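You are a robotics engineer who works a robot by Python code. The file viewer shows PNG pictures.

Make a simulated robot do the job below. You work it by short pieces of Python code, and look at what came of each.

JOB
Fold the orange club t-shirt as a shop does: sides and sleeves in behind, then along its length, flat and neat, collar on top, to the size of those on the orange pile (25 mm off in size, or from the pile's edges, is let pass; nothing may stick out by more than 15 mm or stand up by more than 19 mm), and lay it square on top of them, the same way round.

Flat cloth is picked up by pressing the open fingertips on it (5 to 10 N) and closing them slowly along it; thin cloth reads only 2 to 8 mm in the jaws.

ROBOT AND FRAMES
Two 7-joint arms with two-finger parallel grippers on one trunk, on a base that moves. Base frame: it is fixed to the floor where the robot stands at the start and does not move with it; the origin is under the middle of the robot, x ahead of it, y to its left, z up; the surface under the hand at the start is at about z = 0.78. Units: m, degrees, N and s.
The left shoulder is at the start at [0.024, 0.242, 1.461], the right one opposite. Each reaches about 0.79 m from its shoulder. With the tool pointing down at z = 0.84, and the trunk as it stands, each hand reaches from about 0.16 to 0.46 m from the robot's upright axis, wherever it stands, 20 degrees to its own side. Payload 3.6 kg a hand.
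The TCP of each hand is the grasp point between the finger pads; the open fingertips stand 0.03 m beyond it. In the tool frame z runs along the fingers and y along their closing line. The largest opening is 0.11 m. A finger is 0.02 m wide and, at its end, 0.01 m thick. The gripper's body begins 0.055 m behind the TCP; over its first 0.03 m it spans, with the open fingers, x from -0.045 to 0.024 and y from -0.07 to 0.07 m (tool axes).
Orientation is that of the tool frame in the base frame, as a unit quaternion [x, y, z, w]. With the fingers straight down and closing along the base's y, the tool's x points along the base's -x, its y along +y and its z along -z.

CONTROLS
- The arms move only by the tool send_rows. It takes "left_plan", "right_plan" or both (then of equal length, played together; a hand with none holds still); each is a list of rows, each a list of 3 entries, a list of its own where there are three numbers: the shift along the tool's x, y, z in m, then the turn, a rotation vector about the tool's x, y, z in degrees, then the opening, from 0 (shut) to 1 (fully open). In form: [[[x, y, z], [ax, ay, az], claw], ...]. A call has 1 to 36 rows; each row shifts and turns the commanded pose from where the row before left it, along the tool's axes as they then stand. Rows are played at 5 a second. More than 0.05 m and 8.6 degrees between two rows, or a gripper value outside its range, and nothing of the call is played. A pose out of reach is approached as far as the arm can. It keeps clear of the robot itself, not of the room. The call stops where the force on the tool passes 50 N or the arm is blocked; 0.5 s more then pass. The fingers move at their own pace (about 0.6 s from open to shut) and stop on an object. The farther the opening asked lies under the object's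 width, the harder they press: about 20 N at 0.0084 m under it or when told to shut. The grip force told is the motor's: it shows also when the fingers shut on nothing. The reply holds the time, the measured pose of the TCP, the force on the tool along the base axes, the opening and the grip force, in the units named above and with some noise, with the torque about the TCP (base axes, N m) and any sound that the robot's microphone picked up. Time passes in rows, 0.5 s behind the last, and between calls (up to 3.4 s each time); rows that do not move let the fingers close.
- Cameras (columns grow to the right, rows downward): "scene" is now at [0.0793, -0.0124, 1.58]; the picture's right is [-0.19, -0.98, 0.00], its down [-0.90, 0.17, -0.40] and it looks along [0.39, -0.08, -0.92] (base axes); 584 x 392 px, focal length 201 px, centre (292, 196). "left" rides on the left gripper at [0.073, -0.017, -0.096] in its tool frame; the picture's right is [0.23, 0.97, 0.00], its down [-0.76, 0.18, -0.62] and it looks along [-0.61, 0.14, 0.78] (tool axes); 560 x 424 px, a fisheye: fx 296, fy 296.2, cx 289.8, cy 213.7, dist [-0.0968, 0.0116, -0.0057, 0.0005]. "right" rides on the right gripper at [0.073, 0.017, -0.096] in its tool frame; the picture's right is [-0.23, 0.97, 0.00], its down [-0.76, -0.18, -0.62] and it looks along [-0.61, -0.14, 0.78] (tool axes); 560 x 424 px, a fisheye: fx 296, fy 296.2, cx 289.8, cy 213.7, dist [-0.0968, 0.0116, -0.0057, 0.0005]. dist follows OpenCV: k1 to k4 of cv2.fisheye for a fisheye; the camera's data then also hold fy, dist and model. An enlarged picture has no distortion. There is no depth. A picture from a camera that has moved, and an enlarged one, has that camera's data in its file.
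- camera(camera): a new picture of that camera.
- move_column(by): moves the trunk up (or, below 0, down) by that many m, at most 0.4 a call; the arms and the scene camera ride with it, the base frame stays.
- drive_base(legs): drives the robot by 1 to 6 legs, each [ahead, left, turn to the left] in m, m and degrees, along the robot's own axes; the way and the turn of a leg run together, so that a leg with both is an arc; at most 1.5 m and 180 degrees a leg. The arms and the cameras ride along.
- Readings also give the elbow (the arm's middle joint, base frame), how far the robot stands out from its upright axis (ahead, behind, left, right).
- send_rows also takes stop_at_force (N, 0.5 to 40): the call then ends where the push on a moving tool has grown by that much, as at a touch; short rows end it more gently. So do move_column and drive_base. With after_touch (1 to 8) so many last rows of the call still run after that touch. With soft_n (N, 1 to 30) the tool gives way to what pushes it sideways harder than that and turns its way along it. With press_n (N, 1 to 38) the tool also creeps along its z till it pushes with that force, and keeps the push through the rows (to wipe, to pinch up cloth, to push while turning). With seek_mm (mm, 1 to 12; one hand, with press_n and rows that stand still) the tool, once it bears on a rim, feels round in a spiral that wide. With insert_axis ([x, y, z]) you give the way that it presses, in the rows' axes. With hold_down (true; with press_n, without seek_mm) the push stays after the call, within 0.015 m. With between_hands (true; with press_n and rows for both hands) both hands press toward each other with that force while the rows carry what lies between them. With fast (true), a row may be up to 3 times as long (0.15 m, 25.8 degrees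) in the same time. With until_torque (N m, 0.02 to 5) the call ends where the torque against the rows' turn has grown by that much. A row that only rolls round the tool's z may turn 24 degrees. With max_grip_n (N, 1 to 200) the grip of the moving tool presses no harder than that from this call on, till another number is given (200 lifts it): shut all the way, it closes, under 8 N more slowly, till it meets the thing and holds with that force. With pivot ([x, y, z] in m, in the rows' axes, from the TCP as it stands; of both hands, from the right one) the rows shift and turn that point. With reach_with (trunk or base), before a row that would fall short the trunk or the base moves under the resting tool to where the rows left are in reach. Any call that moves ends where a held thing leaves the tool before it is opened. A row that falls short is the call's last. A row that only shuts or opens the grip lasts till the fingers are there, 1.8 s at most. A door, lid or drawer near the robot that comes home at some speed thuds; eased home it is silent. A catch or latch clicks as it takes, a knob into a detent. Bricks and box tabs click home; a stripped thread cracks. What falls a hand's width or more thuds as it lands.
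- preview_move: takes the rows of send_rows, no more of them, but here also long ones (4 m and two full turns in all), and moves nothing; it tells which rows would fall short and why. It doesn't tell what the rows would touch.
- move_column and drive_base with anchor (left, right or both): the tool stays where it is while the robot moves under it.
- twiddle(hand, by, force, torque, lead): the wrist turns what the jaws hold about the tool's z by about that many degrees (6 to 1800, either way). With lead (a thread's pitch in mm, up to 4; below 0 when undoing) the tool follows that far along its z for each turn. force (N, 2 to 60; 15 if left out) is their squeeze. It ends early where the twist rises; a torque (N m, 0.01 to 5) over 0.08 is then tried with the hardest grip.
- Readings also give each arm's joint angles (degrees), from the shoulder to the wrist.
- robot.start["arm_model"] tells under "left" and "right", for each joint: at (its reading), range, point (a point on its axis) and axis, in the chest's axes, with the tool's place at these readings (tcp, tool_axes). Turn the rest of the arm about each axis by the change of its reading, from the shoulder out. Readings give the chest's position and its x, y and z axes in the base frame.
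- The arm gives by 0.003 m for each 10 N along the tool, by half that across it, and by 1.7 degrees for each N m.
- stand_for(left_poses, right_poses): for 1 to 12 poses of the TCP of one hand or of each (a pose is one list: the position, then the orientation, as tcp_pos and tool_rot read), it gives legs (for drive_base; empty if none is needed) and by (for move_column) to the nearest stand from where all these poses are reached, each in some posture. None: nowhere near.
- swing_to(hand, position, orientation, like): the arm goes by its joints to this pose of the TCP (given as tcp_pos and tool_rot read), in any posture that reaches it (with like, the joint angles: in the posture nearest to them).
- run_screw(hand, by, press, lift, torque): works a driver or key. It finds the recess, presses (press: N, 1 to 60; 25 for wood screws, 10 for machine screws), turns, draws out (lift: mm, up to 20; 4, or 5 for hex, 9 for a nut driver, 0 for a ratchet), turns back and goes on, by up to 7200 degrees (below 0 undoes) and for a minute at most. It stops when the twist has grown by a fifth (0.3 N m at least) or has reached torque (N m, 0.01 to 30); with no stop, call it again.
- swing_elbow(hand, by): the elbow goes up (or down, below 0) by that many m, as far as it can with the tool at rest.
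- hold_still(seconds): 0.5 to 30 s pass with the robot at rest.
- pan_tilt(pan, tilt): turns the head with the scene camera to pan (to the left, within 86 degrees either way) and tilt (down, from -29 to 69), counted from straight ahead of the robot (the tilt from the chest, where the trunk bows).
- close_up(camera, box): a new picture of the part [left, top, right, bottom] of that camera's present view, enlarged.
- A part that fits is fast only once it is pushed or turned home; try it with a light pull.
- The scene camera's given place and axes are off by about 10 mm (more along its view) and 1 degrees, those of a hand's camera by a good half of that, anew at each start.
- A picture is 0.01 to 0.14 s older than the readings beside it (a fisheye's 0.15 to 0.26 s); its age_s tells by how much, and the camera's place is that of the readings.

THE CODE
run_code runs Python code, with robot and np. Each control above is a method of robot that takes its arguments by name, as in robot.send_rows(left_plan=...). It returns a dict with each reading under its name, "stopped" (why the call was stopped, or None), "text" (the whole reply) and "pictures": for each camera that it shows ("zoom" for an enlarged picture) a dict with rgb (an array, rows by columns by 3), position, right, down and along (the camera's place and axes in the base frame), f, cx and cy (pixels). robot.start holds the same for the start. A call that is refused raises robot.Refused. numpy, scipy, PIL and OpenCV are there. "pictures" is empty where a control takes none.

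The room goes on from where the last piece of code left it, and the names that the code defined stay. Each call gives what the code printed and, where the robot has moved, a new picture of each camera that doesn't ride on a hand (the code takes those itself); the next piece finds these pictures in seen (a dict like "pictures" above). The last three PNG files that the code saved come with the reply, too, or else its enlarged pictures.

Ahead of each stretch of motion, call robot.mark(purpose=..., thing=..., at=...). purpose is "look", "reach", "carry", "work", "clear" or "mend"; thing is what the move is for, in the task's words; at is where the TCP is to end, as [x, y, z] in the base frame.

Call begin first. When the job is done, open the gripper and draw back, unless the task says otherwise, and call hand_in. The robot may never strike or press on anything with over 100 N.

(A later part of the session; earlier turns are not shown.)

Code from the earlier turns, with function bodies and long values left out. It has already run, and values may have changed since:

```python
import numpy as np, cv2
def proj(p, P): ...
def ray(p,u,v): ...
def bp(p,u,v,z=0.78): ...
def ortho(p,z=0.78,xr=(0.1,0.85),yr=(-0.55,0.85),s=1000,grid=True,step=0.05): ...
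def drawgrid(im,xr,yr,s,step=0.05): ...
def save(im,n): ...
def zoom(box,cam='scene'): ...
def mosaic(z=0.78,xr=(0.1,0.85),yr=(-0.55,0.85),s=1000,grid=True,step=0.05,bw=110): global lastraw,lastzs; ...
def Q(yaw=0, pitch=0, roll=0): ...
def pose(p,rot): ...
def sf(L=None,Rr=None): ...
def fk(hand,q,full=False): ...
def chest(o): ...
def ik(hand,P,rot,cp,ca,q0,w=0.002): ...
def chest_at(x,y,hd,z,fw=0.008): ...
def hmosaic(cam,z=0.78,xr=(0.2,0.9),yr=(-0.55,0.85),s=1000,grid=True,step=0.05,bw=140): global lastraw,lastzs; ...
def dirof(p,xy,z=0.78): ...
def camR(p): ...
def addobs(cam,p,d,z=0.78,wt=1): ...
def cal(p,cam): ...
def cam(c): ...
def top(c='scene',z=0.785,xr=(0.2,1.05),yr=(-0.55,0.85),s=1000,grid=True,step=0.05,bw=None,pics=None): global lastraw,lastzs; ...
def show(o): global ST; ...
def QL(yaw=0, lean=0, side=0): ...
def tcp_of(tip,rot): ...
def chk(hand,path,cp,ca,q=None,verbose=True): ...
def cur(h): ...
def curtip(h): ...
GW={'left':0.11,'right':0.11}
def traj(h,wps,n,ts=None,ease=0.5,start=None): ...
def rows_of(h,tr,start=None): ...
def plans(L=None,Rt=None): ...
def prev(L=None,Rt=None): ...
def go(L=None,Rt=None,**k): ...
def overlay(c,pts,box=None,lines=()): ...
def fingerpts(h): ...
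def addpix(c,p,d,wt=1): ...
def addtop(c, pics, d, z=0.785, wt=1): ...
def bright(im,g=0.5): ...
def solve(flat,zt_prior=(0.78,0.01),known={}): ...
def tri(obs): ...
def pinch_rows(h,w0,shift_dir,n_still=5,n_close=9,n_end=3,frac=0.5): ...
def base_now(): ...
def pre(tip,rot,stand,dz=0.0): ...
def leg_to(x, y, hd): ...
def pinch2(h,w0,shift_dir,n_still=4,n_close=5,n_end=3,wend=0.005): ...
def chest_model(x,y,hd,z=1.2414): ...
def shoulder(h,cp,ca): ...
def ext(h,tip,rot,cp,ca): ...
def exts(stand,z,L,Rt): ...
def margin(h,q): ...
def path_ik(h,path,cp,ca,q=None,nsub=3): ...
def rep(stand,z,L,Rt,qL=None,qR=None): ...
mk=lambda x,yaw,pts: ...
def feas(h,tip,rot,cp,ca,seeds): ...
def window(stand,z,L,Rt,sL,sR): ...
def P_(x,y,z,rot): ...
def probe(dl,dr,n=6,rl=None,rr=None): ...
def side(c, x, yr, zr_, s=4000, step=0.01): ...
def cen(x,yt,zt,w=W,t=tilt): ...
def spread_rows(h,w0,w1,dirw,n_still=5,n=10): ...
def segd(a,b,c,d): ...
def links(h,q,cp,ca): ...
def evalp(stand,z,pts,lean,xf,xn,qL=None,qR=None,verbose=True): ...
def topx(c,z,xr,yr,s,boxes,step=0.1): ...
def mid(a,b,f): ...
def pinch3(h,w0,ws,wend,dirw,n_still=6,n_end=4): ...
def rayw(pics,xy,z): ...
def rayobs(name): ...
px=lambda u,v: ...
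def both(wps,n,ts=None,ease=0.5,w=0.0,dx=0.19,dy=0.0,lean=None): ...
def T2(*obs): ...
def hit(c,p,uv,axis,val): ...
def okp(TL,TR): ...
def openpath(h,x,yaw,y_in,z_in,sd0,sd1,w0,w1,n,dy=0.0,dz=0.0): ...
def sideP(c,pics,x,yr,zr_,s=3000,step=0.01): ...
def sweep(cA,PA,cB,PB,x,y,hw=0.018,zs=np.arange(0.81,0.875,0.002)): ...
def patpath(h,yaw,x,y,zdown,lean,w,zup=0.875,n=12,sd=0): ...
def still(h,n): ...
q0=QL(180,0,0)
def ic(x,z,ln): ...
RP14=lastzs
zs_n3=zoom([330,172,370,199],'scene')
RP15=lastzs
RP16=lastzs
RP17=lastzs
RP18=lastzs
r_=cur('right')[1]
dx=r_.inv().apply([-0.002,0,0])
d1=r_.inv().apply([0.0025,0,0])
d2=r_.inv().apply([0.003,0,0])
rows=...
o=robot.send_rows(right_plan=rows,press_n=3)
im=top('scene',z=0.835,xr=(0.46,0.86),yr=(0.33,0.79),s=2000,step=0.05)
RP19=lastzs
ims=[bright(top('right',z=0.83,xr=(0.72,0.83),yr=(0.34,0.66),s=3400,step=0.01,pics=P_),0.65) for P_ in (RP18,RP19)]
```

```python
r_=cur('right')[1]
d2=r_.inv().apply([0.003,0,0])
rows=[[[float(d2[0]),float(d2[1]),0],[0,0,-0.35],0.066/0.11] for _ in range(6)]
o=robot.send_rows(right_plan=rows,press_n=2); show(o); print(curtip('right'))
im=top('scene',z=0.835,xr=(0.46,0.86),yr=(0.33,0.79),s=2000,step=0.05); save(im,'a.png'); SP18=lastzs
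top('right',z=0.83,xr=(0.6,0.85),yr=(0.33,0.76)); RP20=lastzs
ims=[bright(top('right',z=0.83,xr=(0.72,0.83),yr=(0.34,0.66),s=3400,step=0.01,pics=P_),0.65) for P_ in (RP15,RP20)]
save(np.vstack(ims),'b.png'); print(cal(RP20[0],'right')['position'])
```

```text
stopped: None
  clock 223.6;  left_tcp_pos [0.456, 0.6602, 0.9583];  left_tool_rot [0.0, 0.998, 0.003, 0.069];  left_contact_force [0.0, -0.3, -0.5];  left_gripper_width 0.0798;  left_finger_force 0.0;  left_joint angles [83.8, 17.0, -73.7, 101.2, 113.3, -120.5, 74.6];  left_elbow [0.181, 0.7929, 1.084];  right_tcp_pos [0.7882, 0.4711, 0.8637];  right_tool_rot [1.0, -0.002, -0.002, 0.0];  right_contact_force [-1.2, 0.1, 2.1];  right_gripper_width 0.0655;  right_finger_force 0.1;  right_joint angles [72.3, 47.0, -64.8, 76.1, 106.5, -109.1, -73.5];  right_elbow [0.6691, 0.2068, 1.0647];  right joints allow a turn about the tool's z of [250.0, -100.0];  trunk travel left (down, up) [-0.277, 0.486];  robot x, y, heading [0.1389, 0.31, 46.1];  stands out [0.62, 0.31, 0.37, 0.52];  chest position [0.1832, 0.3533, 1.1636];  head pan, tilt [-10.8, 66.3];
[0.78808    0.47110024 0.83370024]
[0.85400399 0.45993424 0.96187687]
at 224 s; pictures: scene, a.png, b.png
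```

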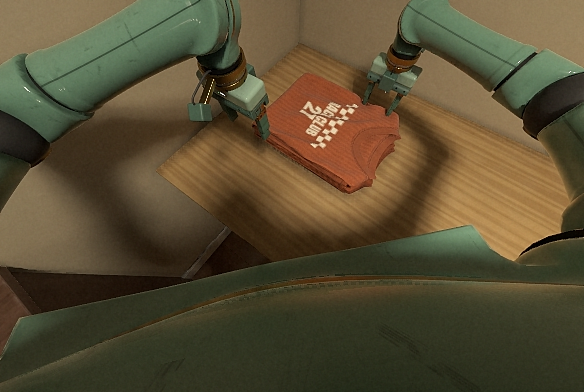

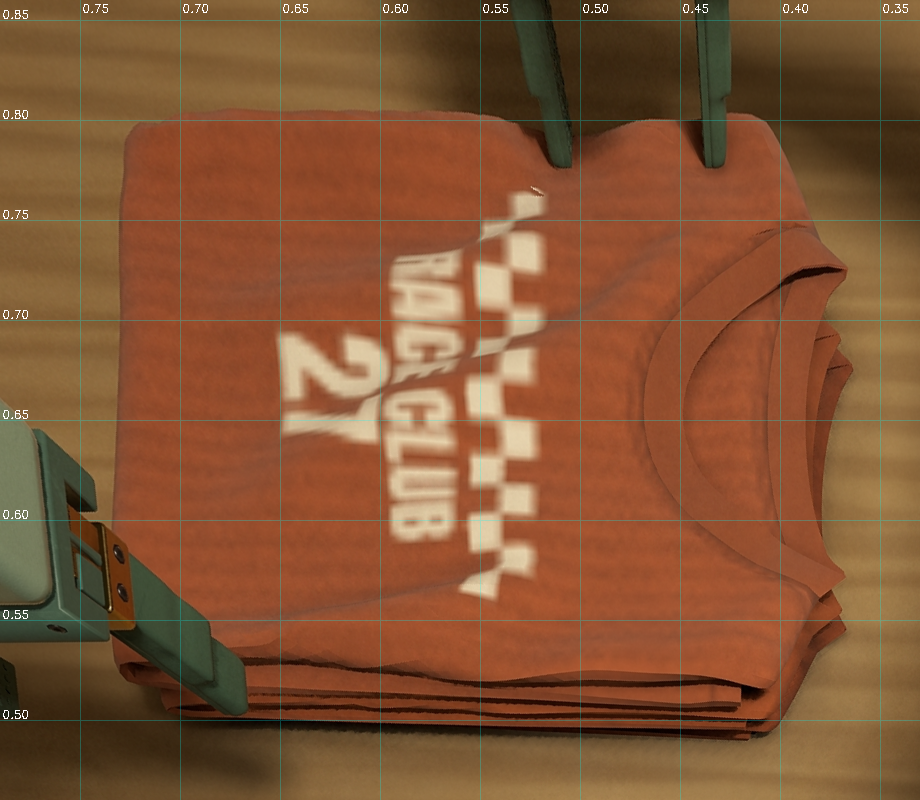

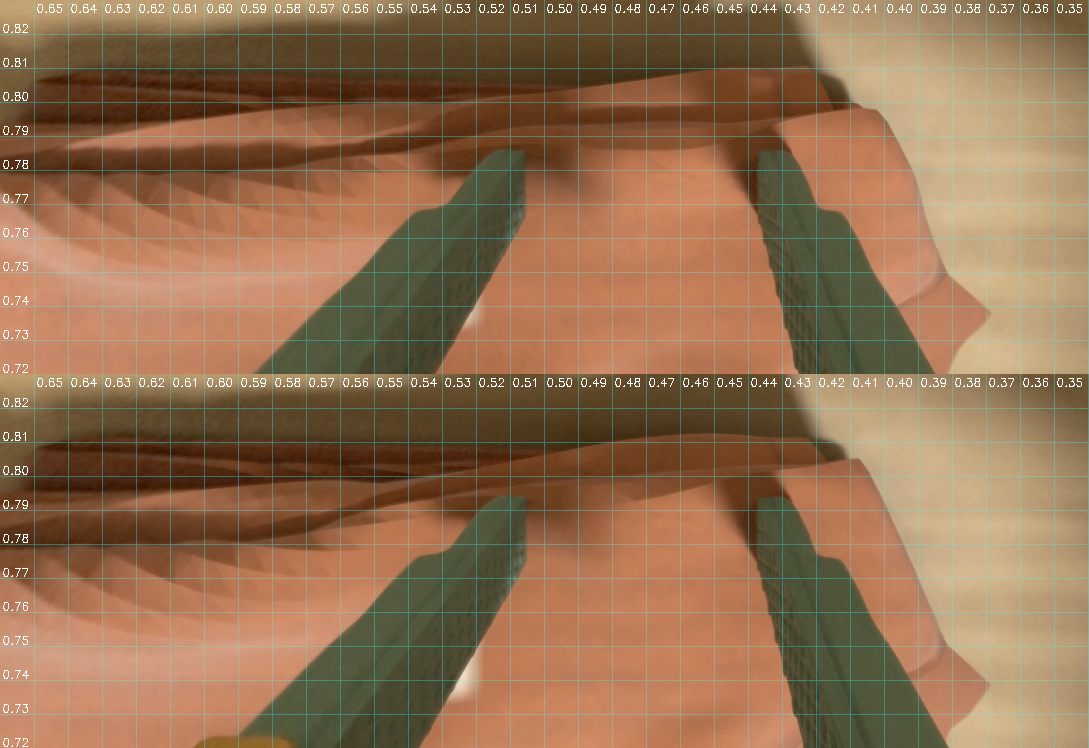

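```python
qL=QL(0,3,0)
TL=traj('left',[([0.53,0.50,0.892],qL,0.066),([0.539,0.471,0.866],qL,0.066),([0.539,0.471,0.836],qL,0.066)],12,ts=[0.55,0.76,1],ease=0.4)
print(okp(TL,None))
robot.mark(purpose='reach',thing='orange club t-shirt: near edge',at=[0.537,0.471,0.866])
o=go(TL,None)
robot.mark(purpose='work',thing='orange club t-shirt: slide it square with the pile',at=[0.526,0.471,0.861])
def drag(h,d,yaw,n,nst):
    v=cur(h)[1].inv().apply(np.array(d)/n)
    return still(h,nst)+[[[float(v[0]),float(v[1]),0],[0,0,yaw/n],float(GW[h]/0.11)] for _ in range(n)]
o=robot.send_rows(left_plan=drag('left',[-0.012,0,0],2.0,7,4),right_plan=drag('right',[-0.015,-0.004,0],2.6,7,4),press_n=12); show(o); print(curtip('left'),curtip('right'))
pl=cam('left'); pr=cam('right')
save(np.hstack([bright(pl['rgb'],0.7),bright(pr['rgb'],0.7)]),'c.png')
im=top('scene',z=0.835,xr=(0.46,0.86),yr=(0.33,0.79),s=2000,step=0.05); save(im,'a.png')
top('right',z=0.83,xr=(0.6,0.85),yr=(0.33,0.76)); RP21=lastzs
top('left',z=0.83,xr=(0.46,0.6),yr=(0.33,0.76)); LP21=lastzs
ims=[bright(top('right',z=0.83,xr=(0.73,0.83),yr=(0.34,0.66),s=3400,step=0.01,pics=RP21),0.65),bright(top('left',z=0.83,xr=(0.47,0.57),yr=(0.34,0.66),s=3400,step=0.01,pics=LP21),0.8)]
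save(np.vstack(ims),'b.png'); print(cal(RP21[0],'right')['position'],cal(LP21[0],'left')['position'])
```

```text
True
left_plan 12 max step 0.0324 1.03
stopped: None
  clock 227.1;  left_tcp_pos [0.5379, 0.4705, 0.8661];  left_tool_rot [-0.003, 1.0, -0.002, 0.027];  left_contact_force [0.3, 0.2, 1.6];  left_gripper_width 0.0657;  left_finger_force 0.0;  left_joint angles [76.0, -17.6, -84.9, 71.9, 99.3, -112.0, 78.1];  left_elbow [0.294, 0.6409, 1.0481];  right_tcp_pos [0.788, 0.471, 0.8636];  right_tool_rot [1.0, -0.002, -0.001, 0.0];  right_contact_force [-0.7, 0.3, 2.3];  right_gripper_width 0.0655;  right_finger_force 0.1;  right_joint angles [72.2, 47.0, -64.9, 76.0, 106.3, -109.0, -73.6];  right_elbow [0.6691, 0.2068, 1.0647];  left joints allow a turn about the tool's z of [250.0, -100.0];  trunk travel left (down, up) [-0.277, 0.486];  robot x, y, heading [0.1389, 0.31, 46.1];  stands out [0.62, 0.31, 0.31, 0.52];  chest position [0.183, 0.3531, 1.1645];  head pan, tilt [-10.8, 66.3];
tips [0.5395 0.4704 0.8361] [0.7879 0.471  0.8336]
stopped: None
  clock 229.7;  left_tcp_pos [0.5287, 0.4704, 0.8622];  left_tool_rot [0.017, 0.999, -0.003, 0.03];  left_contact_force [7.2, -0.2, 12.1];  left_gripper_width 0.0655;  left_finger_force 0.1;  left_joint angles [75.3, -15.8, -85.5, 75.2, 98.8, -111.8, 77.4];  left_elbow [0.288, 0.6491, 1.0429];  right_tcp_pos [0.7755, 0.4679, 0.8608];  right_tool_rot [1.0, -0.025, 0.008, -0.002];  right_contact_force [7.4, 2.2, 11.9];  right_gripper_width 0.0655;  right_finger_force 0.2;  right_joint angles [71.1, 48.6, -65.4, 80.8, 105.1, -107.8, -68.2];  right_elbow [0.668, 0.1968, 1.0639];  left joints allow a turn about the tool's z of [250.0, -110.0];  right joints allow a turn about the tool's z of [240.0, -100.0];  trunk travel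 left (down, up) [-0.277, 0.486];  robot x, y, heading [0.1389, 0.31, 46.1];  stands out [0.61, 0.31, 0.31, 0.53];  chest position [0.183, 0.3526, 1.1645];  head pan, tilt [-10.8, 66.3];
[0.53049658 0.47018941 0.83225458] [0.77598267 0.46800793 0.83080408]
[0.83920335 0.45317724 0.95991472] [0.45329964 0.45515781 0.94446686]
at 232 s; pictures: scene, c.png, a.png, b.png
```

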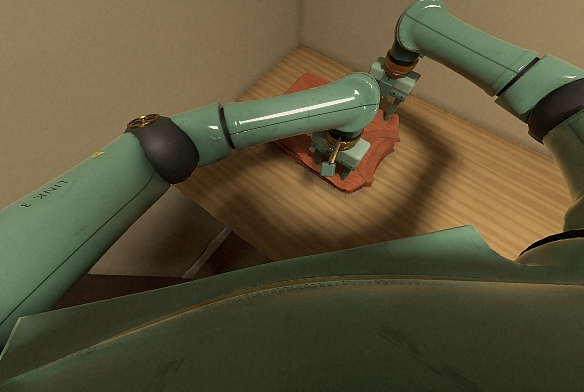

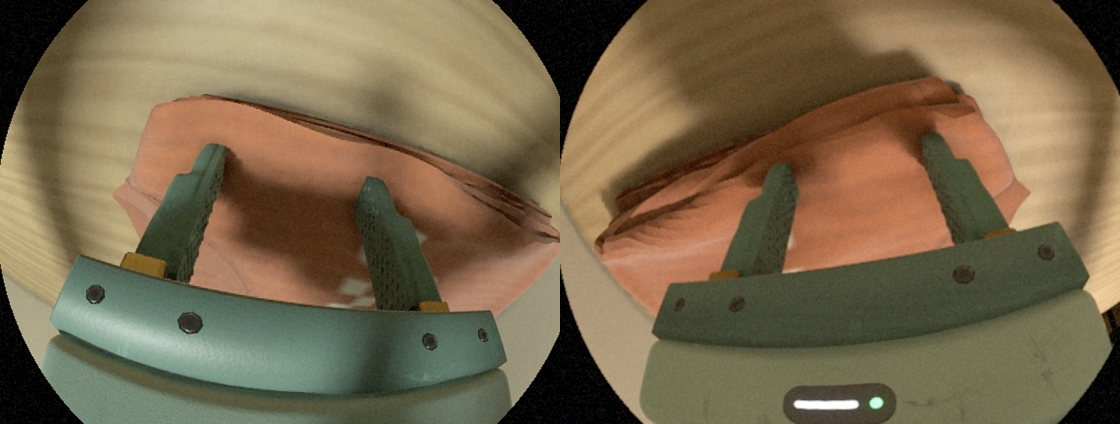

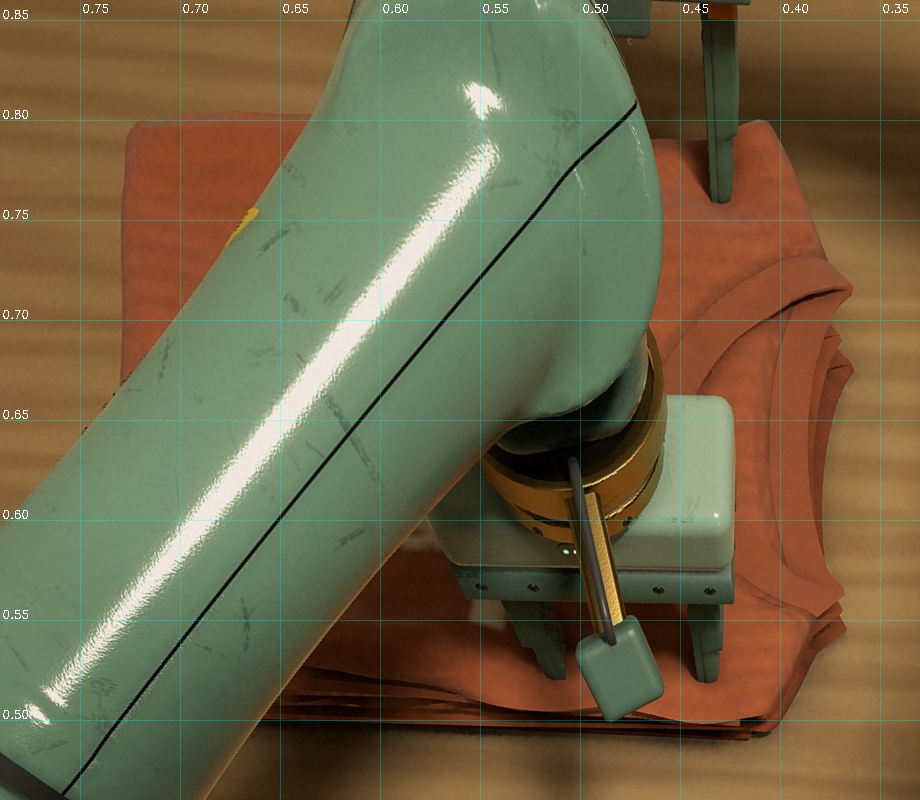

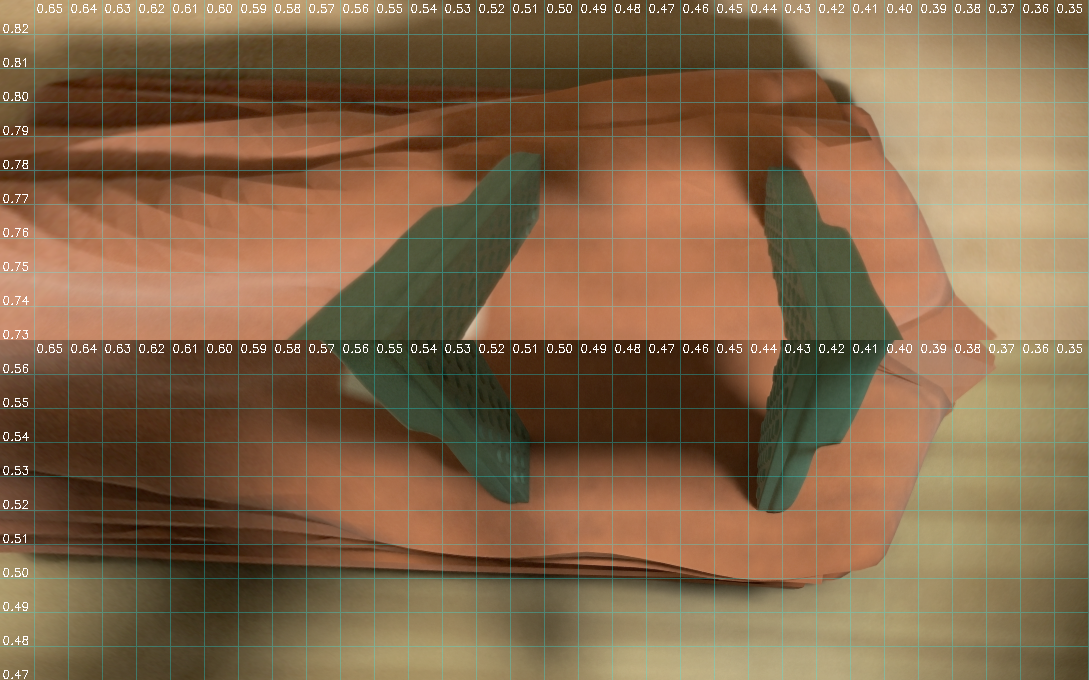

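```python
o=robot.send_rows(left_plan=drag('left',[-0.002,0,0],0,4,0),right_plan=drag('right',[-0.008,-0.001,0],0.6,4,0),press_n=13); show(o); print(curtip('left'),curtip('right'))
top('right',z=0.83,xr=(0.6,0.85),yr=(0.33,0.76)); RP22=lastzs
top('left',z=0.83,xr=(0.46,0.6),yr=(0.33,0.76)); LP22=lastzs
o=robot.send_rows(left_plan=drag('left',[0.009,0,0],0,5,0),right_plan=drag('right',[0.013,0,0],0,5,0),press_n=6); show(o); print(curtip('left'),curtip('right'))
top('right',z=0.83,xr=(0.6,0.85),yr=(0.33,0.76)); RP23=lastzs
top('left',z=0.83,xr=(0.46,0.6),yr=(0.33,0.76)); LP23=lastzs
ims=[bright(top('right',z=0.83,xr=(0.75,0.83),yr=(0.34,0.66),s=3400,step=0.01,pics=P_),0.65) for P_ in (RP22,RP23)]+[bright(top('left',z=0.83,xr=(0.48,0.55),yr=(0.34,0.66),s=3400,step=0.01,pics=P_),0.8) for P_ in (LP22,LP23)]
save(np.vstack(ims),'b.png'); print(cal(RP23[0],'right')['position'],cal(LP23[0],'left')['position'])
```

```text
stopped: None
  clock 236.3;  left_tcp_pos [0.5274, 0.4703, 0.8619];  left_tool_rot [0.016, 0.999, -0.002, 0.031];  left_contact_force [7.5, 1.2, 14.0];  left_gripper_width 0.0655;  left_finger_force 0.0;  left_joint angles [75.2, -15.6, -85.6, 75.7, 98.7, -111.8, 77.8];  left_elbow [0.2879, 0.65, 1.0421];  right_tcp_pos [0.7684, 0.4667, 0.8605];  right_tool_rot [1.0, -0.03, 0.005, -0.003];  right_contact_force [8.2, 1.5, 13.4];  right_gripper_width 0.0655;  right_finger_force 0.1;  right_joint angles [70.7, 49.3, -65.6, 82.7, 105.5, -107.8, -66.4];  right_elbow [0.6681, 0.1941, 1.0639];  left joints allow a turn about the tool's z of [250.0, -110.0];  right joints allow a turn about the tool's z of [240.0, -110.0];  trunk travel left (down, up) [-0.277, 0.486];  robot x, y, heading [0.139, 0.3101, 46.1];  stands out [0.6, 0.31, 0.31, 0.54];  chest position [0.1829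, 0.3527, 1.1646];  head pan, tilt [-10.8, 66.3];
[0.52925767 0.47015024 0.83195795] [0.76870512 0.46687084 0.83050204]
stopped: None
  clock 238.8;  left_tcp_pos [0.5319, 0.4705, 0.8631];  left_tool_rot [0.017, 1.0, -0.003, 0.024];  left_contact_force [-3.6, -1.0, 5.4];  left_gripper_width 0.0655;  left_finger_force 0.1;  left_joint angles [75.6, -16.9, -85.2, 72.9, 99.6, -112.1, 76.4];  left_elbow [0.2911, 0.6441, 1.045];  right_tcp_pos [0.7755, 0.4668, 0.8613];  right_tool_rot [1.0, -0.028, -0.002, -0.003];  right_contact_force [-3.3, 0.7, 6.9];  right_gripper_width 0.0655;  right_finger_force 0.1;  right_joint angles [71.1, 48.6, -65.1, 79.9, 106.3, -108.1, -68.7];  right_elbow [0.668, 0.1971, 1.0639];  left joints allow a turn about the tool's z of [250.0, -100.0];  right joints allow a turn about the tool's z of [240.0, -100.0];  trunk travel left (down, up) [-0.277, 0.486];  robot x, y, heading [0.1388, 0.31, 46.1];  stands out [0.61, 0.31, 0.31, 0.53];  chest position [0.1817, 0.3528, 1.1645];  head pan, tilt [-10.8, 66.3];
[0.53333569 0.4702957  0.83313507] [0.77538513 0.46698321 0.83130078]
[0.84077061 0.45170104 0.95941697] [0.4574049  0.45525674 0.94632298]
at 239 s; pictures: scene, b.png
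```

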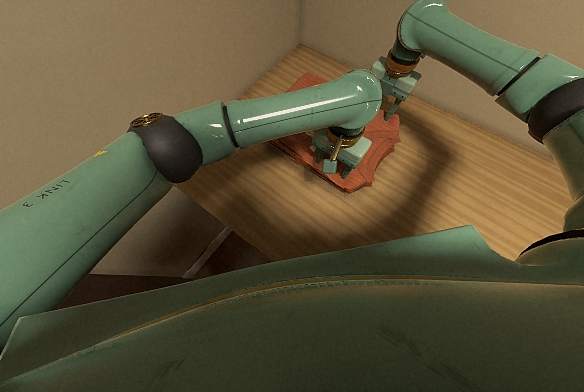

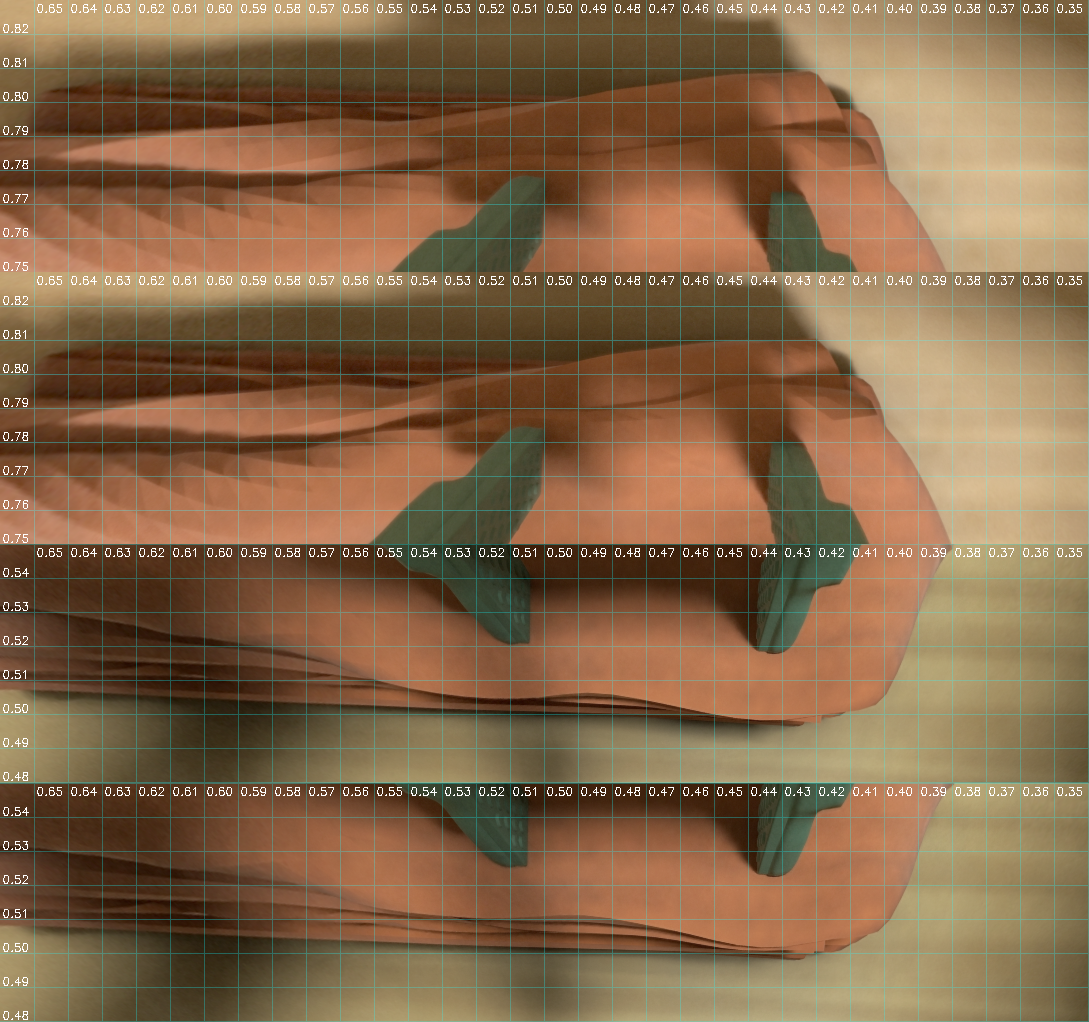

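```python
robot.mark(purpose='mend',thing='orange club t-shirt: draw the top half back over the hem',at=[0.786,0.467,0.863])
o=robot.send_rows(left_plan=drag('left',[0.005,0,0],-1.0,5,2),right_plan=drag('right',[0.010,0.001,0],-2.0,5,2),press_n=2.5); show(o); print(curtip('left'),curtip('right'))
top('right',z=0.83,xr=(0.6,0.85),yr=(0.33,0.76)); RP24=lastzs
top('left',z=0.83,xr=(0.46,0.6),yr=(0.33,0.76)); LP24=lastzs
ims=[bright(top('right',z=0.83,xr=(0.75,0.83),yr=(0.34,0.66),s=3400,step=0.01,pics=P_),0.65) for P_ in (RP20,RP24)]+[bright(top('left',z=0.83,xr=(0.48,0.55),yr=(0.34,0.66),s=3400,step=0.01,pics=P_),0.8) for P_ in (LP23,LP24)]
save(np.vstack(ims),'b.png'); print(cal(RP24[0],'right')['position'],cal(LP24[0],'left')['position'])
zs_n4=zoom([330,172,370,199],'scene'); save(np.hstack([bright(zs_n3['rgb'],0.55),bright(zs_n4['rgb'],0.55)]),'c.png')
```

```text
stopped: None
  clock 240.6;  left_tcp_pos [0.5378, 0.4706, 0.8646];  left_tool_rot [0.009, 1.0, -0.001, 0.024];  left_contact_force [-1.3, -0.5, 2.2];  left_gripper_width 0.0657;  left_finger_force 0.1;  left_joint angles [75.9, -17.8, -85.1, 71.3, 99.4, -112.0, 76.5];  left_elbow [0.294, 0.6399, 1.0469];  right_tcp_pos [0.7869, 0.4677, 0.8628];  right_tool_rot [1.0, -0.011, -0.001, -0.002];  right_contact_force [-1.5, 0.2, 2.7];  right_gripper_width 0.0655;  right_finger_force 0.0;  right_joint angles [71.7, 47.6, -64.6, 76.8, 106.2, -108.7, -72.5];  right_elbow [0.6688, 0.203, 1.065];  left joints allow a turn about the tool's z of [250.0, -100.0];  right joints allow a turn about the tool's z of [250.0, -100.0];  trunk travel left (down, up) [-0.277, 0.486];  robot x, y, heading [0.1389, 0.31, 46.1];  stands out [0.62, 0.31, 0.31, 0.53];  chest position [0.1828, 0.3532, 1.1643];  head pan, tilt [-10.8, 66.3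];
[0.53923851 0.47052709 0.8346346 ] [0.78684133 0.46782064 0.8328003 ]
[0.85263327 0.45513172 0.96079066] [0.46354253 0.45375457 0.94761738]
at 241 s; pictures: scene, b.png, c.png
```

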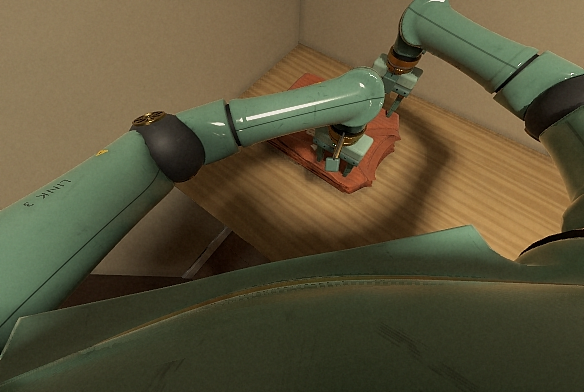

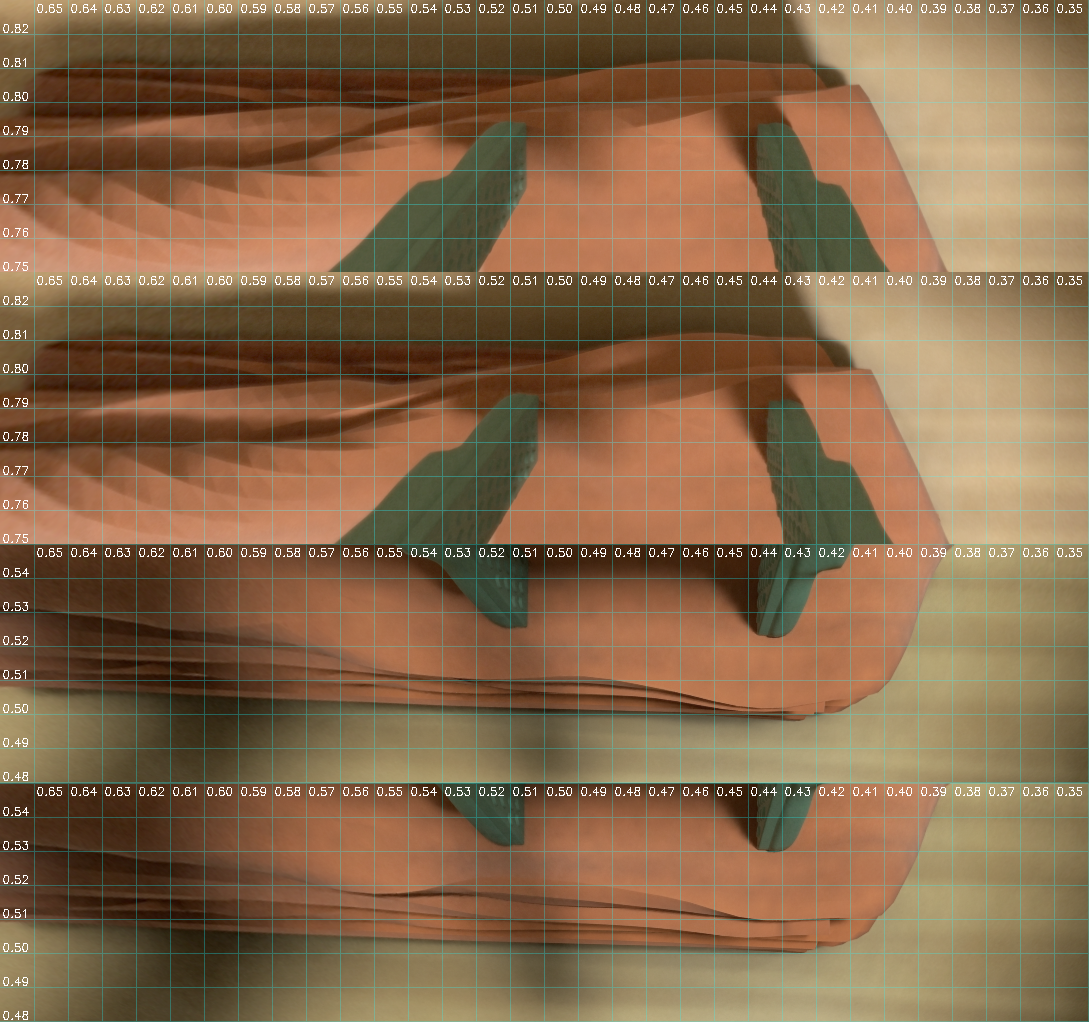

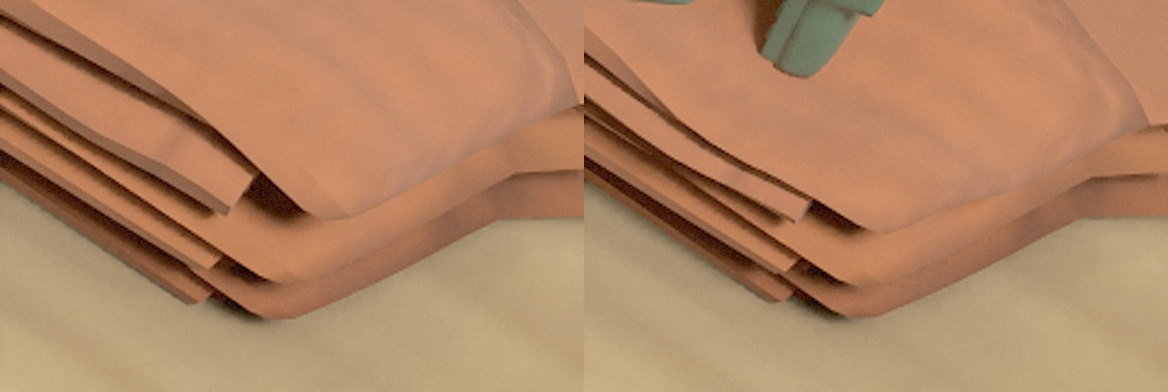

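```python
TL=traj('left',[([0.538,0.471,0.86],qL,0.066),([0.533,0.475,0.885],qL,0.066)],6,ts=[0.55,1],ease=0.4)
TR=traj('right',[([0.787,0.468,0.86],q0,0.066),([0.782,0.464,0.885],q0,0.066)],6,ts=[0.55,1],ease=0.4)
robot.mark(purpose='clear',thing='orange club t-shirt',at=[0.782,0.464,0.915])
o=go(TL,TR)
top('right',z=0.83,xr=(0.6,0.85),yr=(0.33,0.76)); RP25=lastzs
top('left',z=0.83,xr=(0.46,0.6),yr=(0.33,0.76)); LP25=lastzs
ims=[bright(top('right',z=0.83,xr=(0.75,0.83),yr=(0.34,0.66),s=3400,step=0.01,pics=P_),0.65) for P_ in (RP14,RP25)]+[bright(top('left',z=0.83,xr=(0.48,0.55),yr=(0.34,0.66),s=3400,step=0.01,pics=P_),0.8) for P_ in (LP24,LP25)]
save(np.vstack(ims),'b.png'); print(cal(RP25[0],'right')['position'],cal(LP25[0],'left')['position'])
zs_n5=zoom([330,172,370,199],'scene'); zl7=zoom([130,70,230,170],'left'); save(np.hstack([bright(zs_n5['rgb'],0.55),bright(zl7['rgb'],0.8)[60:452]]),'c.png')
im=top('scene',z=0.835,xr=(0.46,0.86),yr=(0.33,0.79),s=2000,step=0.05); save(im,'a.png')
```

```text
left_plan 6 max step 0.0117 0.43
right_plan 6 max step 0.0119 0.52
stopped: None
  clock 242.3;  left_tcp_pos [0.5321, 0.4755, 0.9136];  left_tool_rot [-0.002, 1.0, 0.0, 0.03];  left_contact_force [0.7, -0.5, -0.8];  left_gripper_width 0.0657;  left_finger_force 0.1;  left_joint angles [82.2, -15.9, -83.2, 77.3, 107.4, -116.5, 83.7];  left_elbow [0.2968, 0.6579, 1.0771];  right_tcp_pos [0.7828, 0.4641, 0.9139];  right_tool_rot [1.0, 0.001, 0.003, 0.002];  right_contact_force [0.2, 0.1, 0.1];  right_gripper_width 0.0655;  right_finger_force 0.1;  right_joint angles [77.1, 50.3, -65.3, 81.9, 113.5, -116.5, -67.1];  right_elbow [0.675, 0.1952, 1.0881];  left joints allow a turn about the tool's z of [260.0, -110.0];  right joints allow a turn about the tool's z of [250.0, -110.0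];  trunk travel left (down, up) [-0.277, 0.486];  robot x, y, heading [0.1389, 0.31, 46.1];  stands out [0.61, 0.31, 0.31, 0.54];  chest position [0.1832, 0.3534, 1.1643];  head pan, tilt [-10.8, 66.3];
tips [0.5339 0.4755 0.8837] [0.783  0.464  0.8839]
[0.84814845 0.45350737 1.0127058 ] [0.45736951 0.45693511 0.9957593 ]
at 242 s; pictures: scene, b.png, c.png, a.png
```

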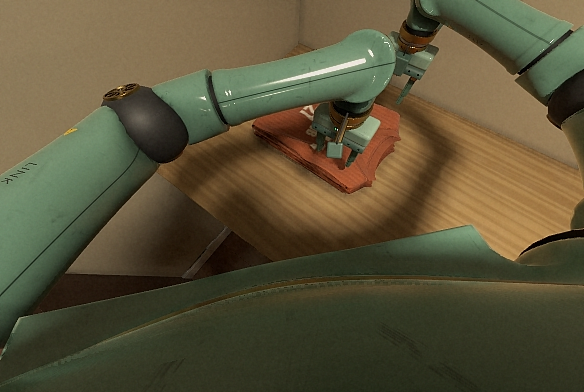

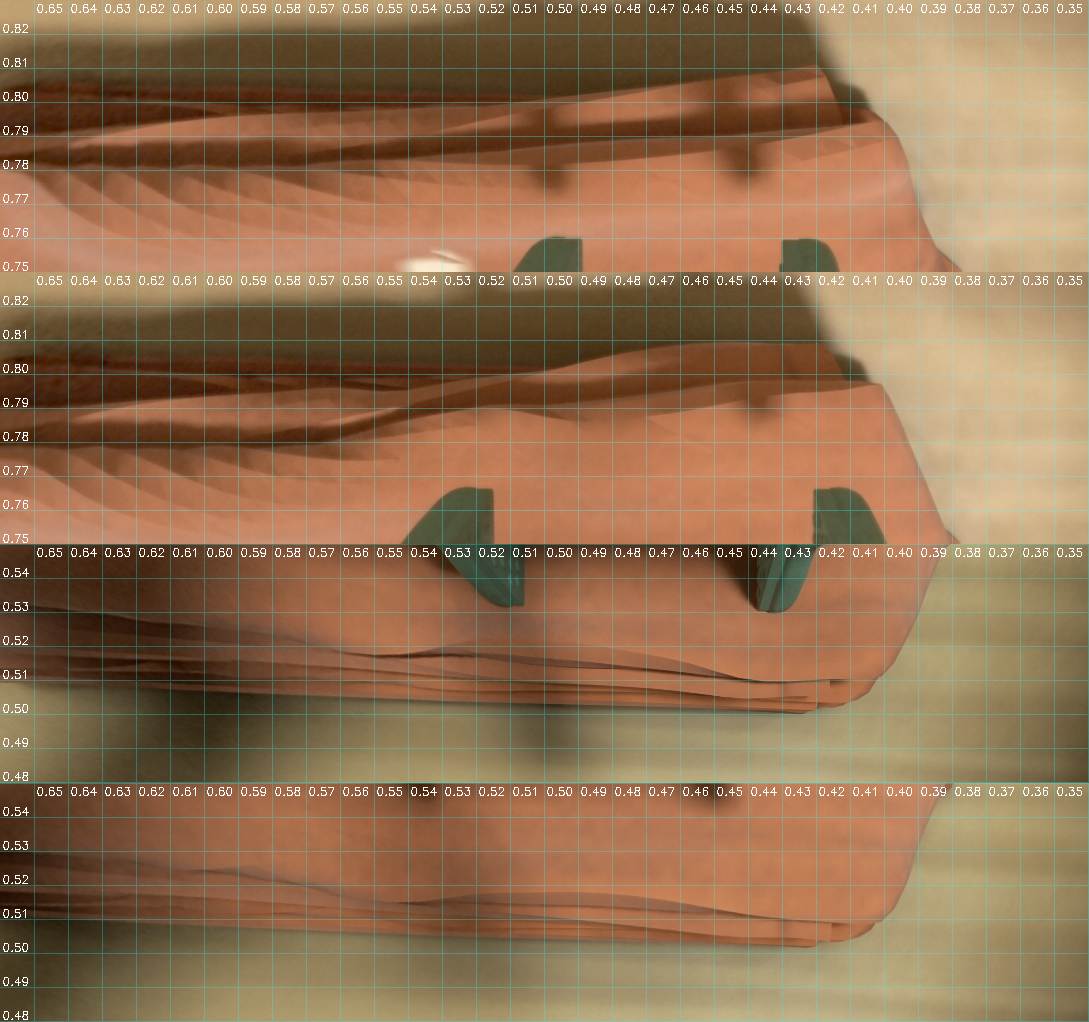

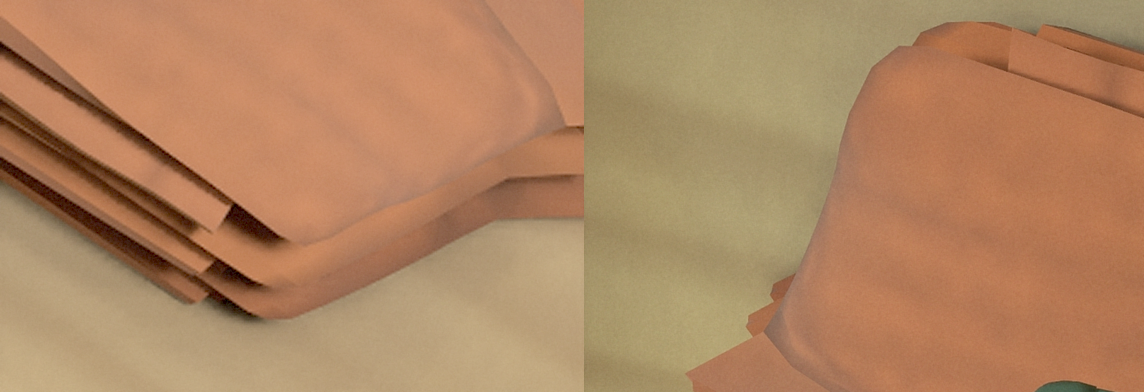

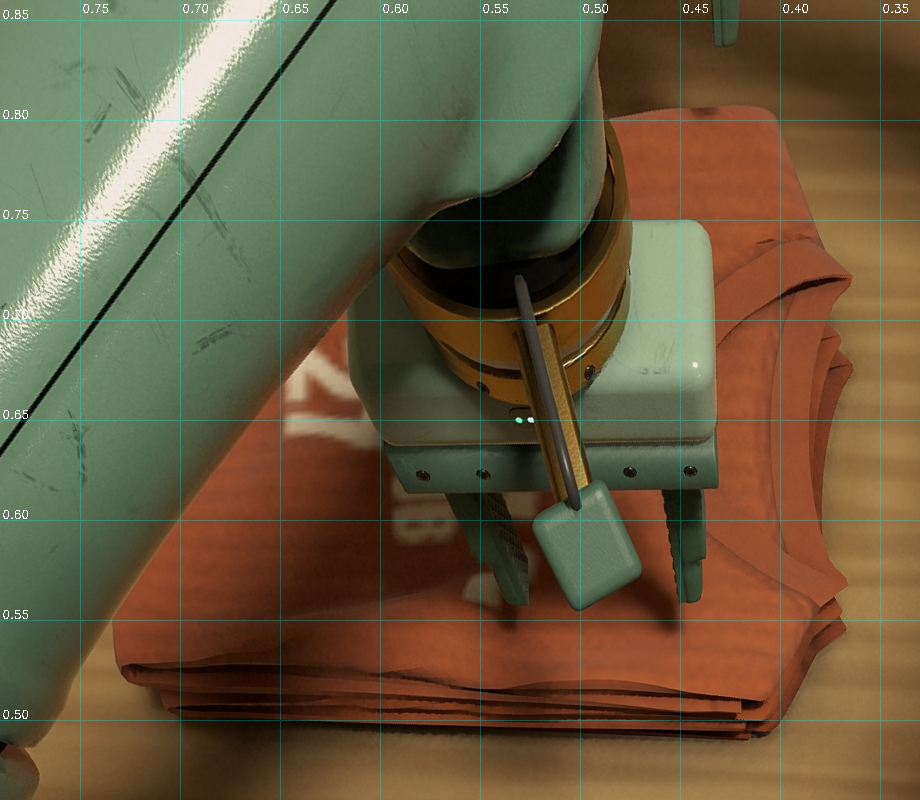

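```python
TR=traj('right',[([0.715,0.459,0.876],q0,0.01),([0.705,0.458,0.858],q0,0.002),([0.705,0.458,0.834],q0,0.002)],9,ts=[0.5,0.72,1],ease=0.4)
print(okp(None,TR))
robot.mark(purpose='reach',thing='orange club t-shirt: beside the collar',at=[0.705,0.458,0.864])
o=go(None,TR)
robot.mark(purpose='work',thing='orange club t-shirt: pull the far side in to size',at=[0.69,0.458,0.86])
o=robot.send_rows(right_plan=drag('right',[-0.014,0,0],0,7,5),press_n=14); show(o); print(curtip('right'))
top('right',z=0.83,xr=(0.6,0.85),yr=(0.33,0.76)); RP26=lastzs
top('left',z=0.83,xr=(0.46,0.6),yr=(0.33,0.76)); LP26=lastzs
ims=[bright(top('right',z=0.83,xr=(0.73,0.83),yr=(0.34,0.66),s=3400,step=0.01,pics=P_),0.65) for P_ in (RP25,RP26)]+[bright(top('left',z=0.83,xr=(0.48,0.55),yr=(0.34,0.66),s=3400,step=0.01,pics=P_),0.8) for P_ in (LP26,)]
save(np.vstack(ims),'b.png'); print(cal(RP26[0],'right')['position'],cal(LP26[0],'left')['position'])
im=top('scene',z=0.835,xr=(0.46,0.86),yr=(0.33,0.79),s=2000,step=0.05); save(im,'a.png')
```

```text
True
right_plan 9 max step 0.0175 0.12
stopped: None
  clock 244.5;  left_tcp_pos [0.5323, 0.4757, 0.9133];  left_tool_rot [-0.002, 1.0, 0.0, 0.029];  left_contact_force [0.7, -0.5, -0.6];  left_gripper_width 0.0657;  left_finger_force 0.1;  left_joint angles [82.1, -15.9, -83.2, 77.2, 107.4, -116.5, 83.7];  left_elbow [0.2968, 0.6579, 1.0771];  right_tcp_pos [0.7053, 0.4585, 0.8635];  right_tool_rot [1.0, 0.001, 0.002, 0.0];  right_contact_force [0.2, 0.2, 0.5];  right_gripper_width 0.0;  right_finger_force 15.4;  right_joint angles [69.2, 53.3, -68.0, 98.8, 106.9, -108.9, -56.8];  right_elbow [0.6679, 0.1709, 1.0649];  right joints allow a turn about the tool's z of [230.0, -120.0];  trunk travel left (down, up) [-0.277, 0.486];  robot x, y, heading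 [0.1389, 0.31, 46.1];  stands out [0.56, 0.31, 0.31, 0.55];  chest position [0.1833, 0.3534, 1.1643];  head pan, tilt [-10.8, 66.3];
tips [0.534  0.4757 0.8834] [0.7054 0.4585 0.8335]
stopped: None
  clock 247.2;  left_tcp_pos [0.5317, 0.4752, 0.9133];  left_tool_rot [-0.002, 1.0, 0.0, 0.03];  left_contact_force [0.8, -0.3, -0.7];  left_gripper_width 0.0657;  left_finger_force 0.0;  left_joint angles [82.1, -15.9, -83.2, 77.3, 107.4, -116.5, 83.7];  left_elbow [0.2968, 0.6579, 1.0771];  right_tcp_pos [0.6948, 0.459, 0.8577];  right_tool_rot [1.0, -0.001, 0.006, -0.002];  right_contact_force [7.5, -0.2, 14.4];  right_gripper_width 0.0;  right_finger_force 15.9;  right_joint angles [68.2, 53.2, -68.4, 100.8, 105.1, -108.0, -55.0];  right_elbow [0.6661, 0.1697, 1.0621];  right joints allow a turn about the tool's z of [230.0, -120.0];  trunk travel left (down, up) [-0.277, 0.486];  robot x, y, heading [0.1389, 0.31, 46.1];  stands out [0.55, 0.31, 0.31, 0.55];  chest position [0.1829, 0.3529, 1.1644];  head pan, tilt [-10.8, 66.3];
[0.69516011 0.45911964 0.8277024 ]
[0.75946564 0.44761872 0.95671598] [0.45706636 0.45654294 0.99555607]
at 247 s; pictures: scene, b.png, a.png
```

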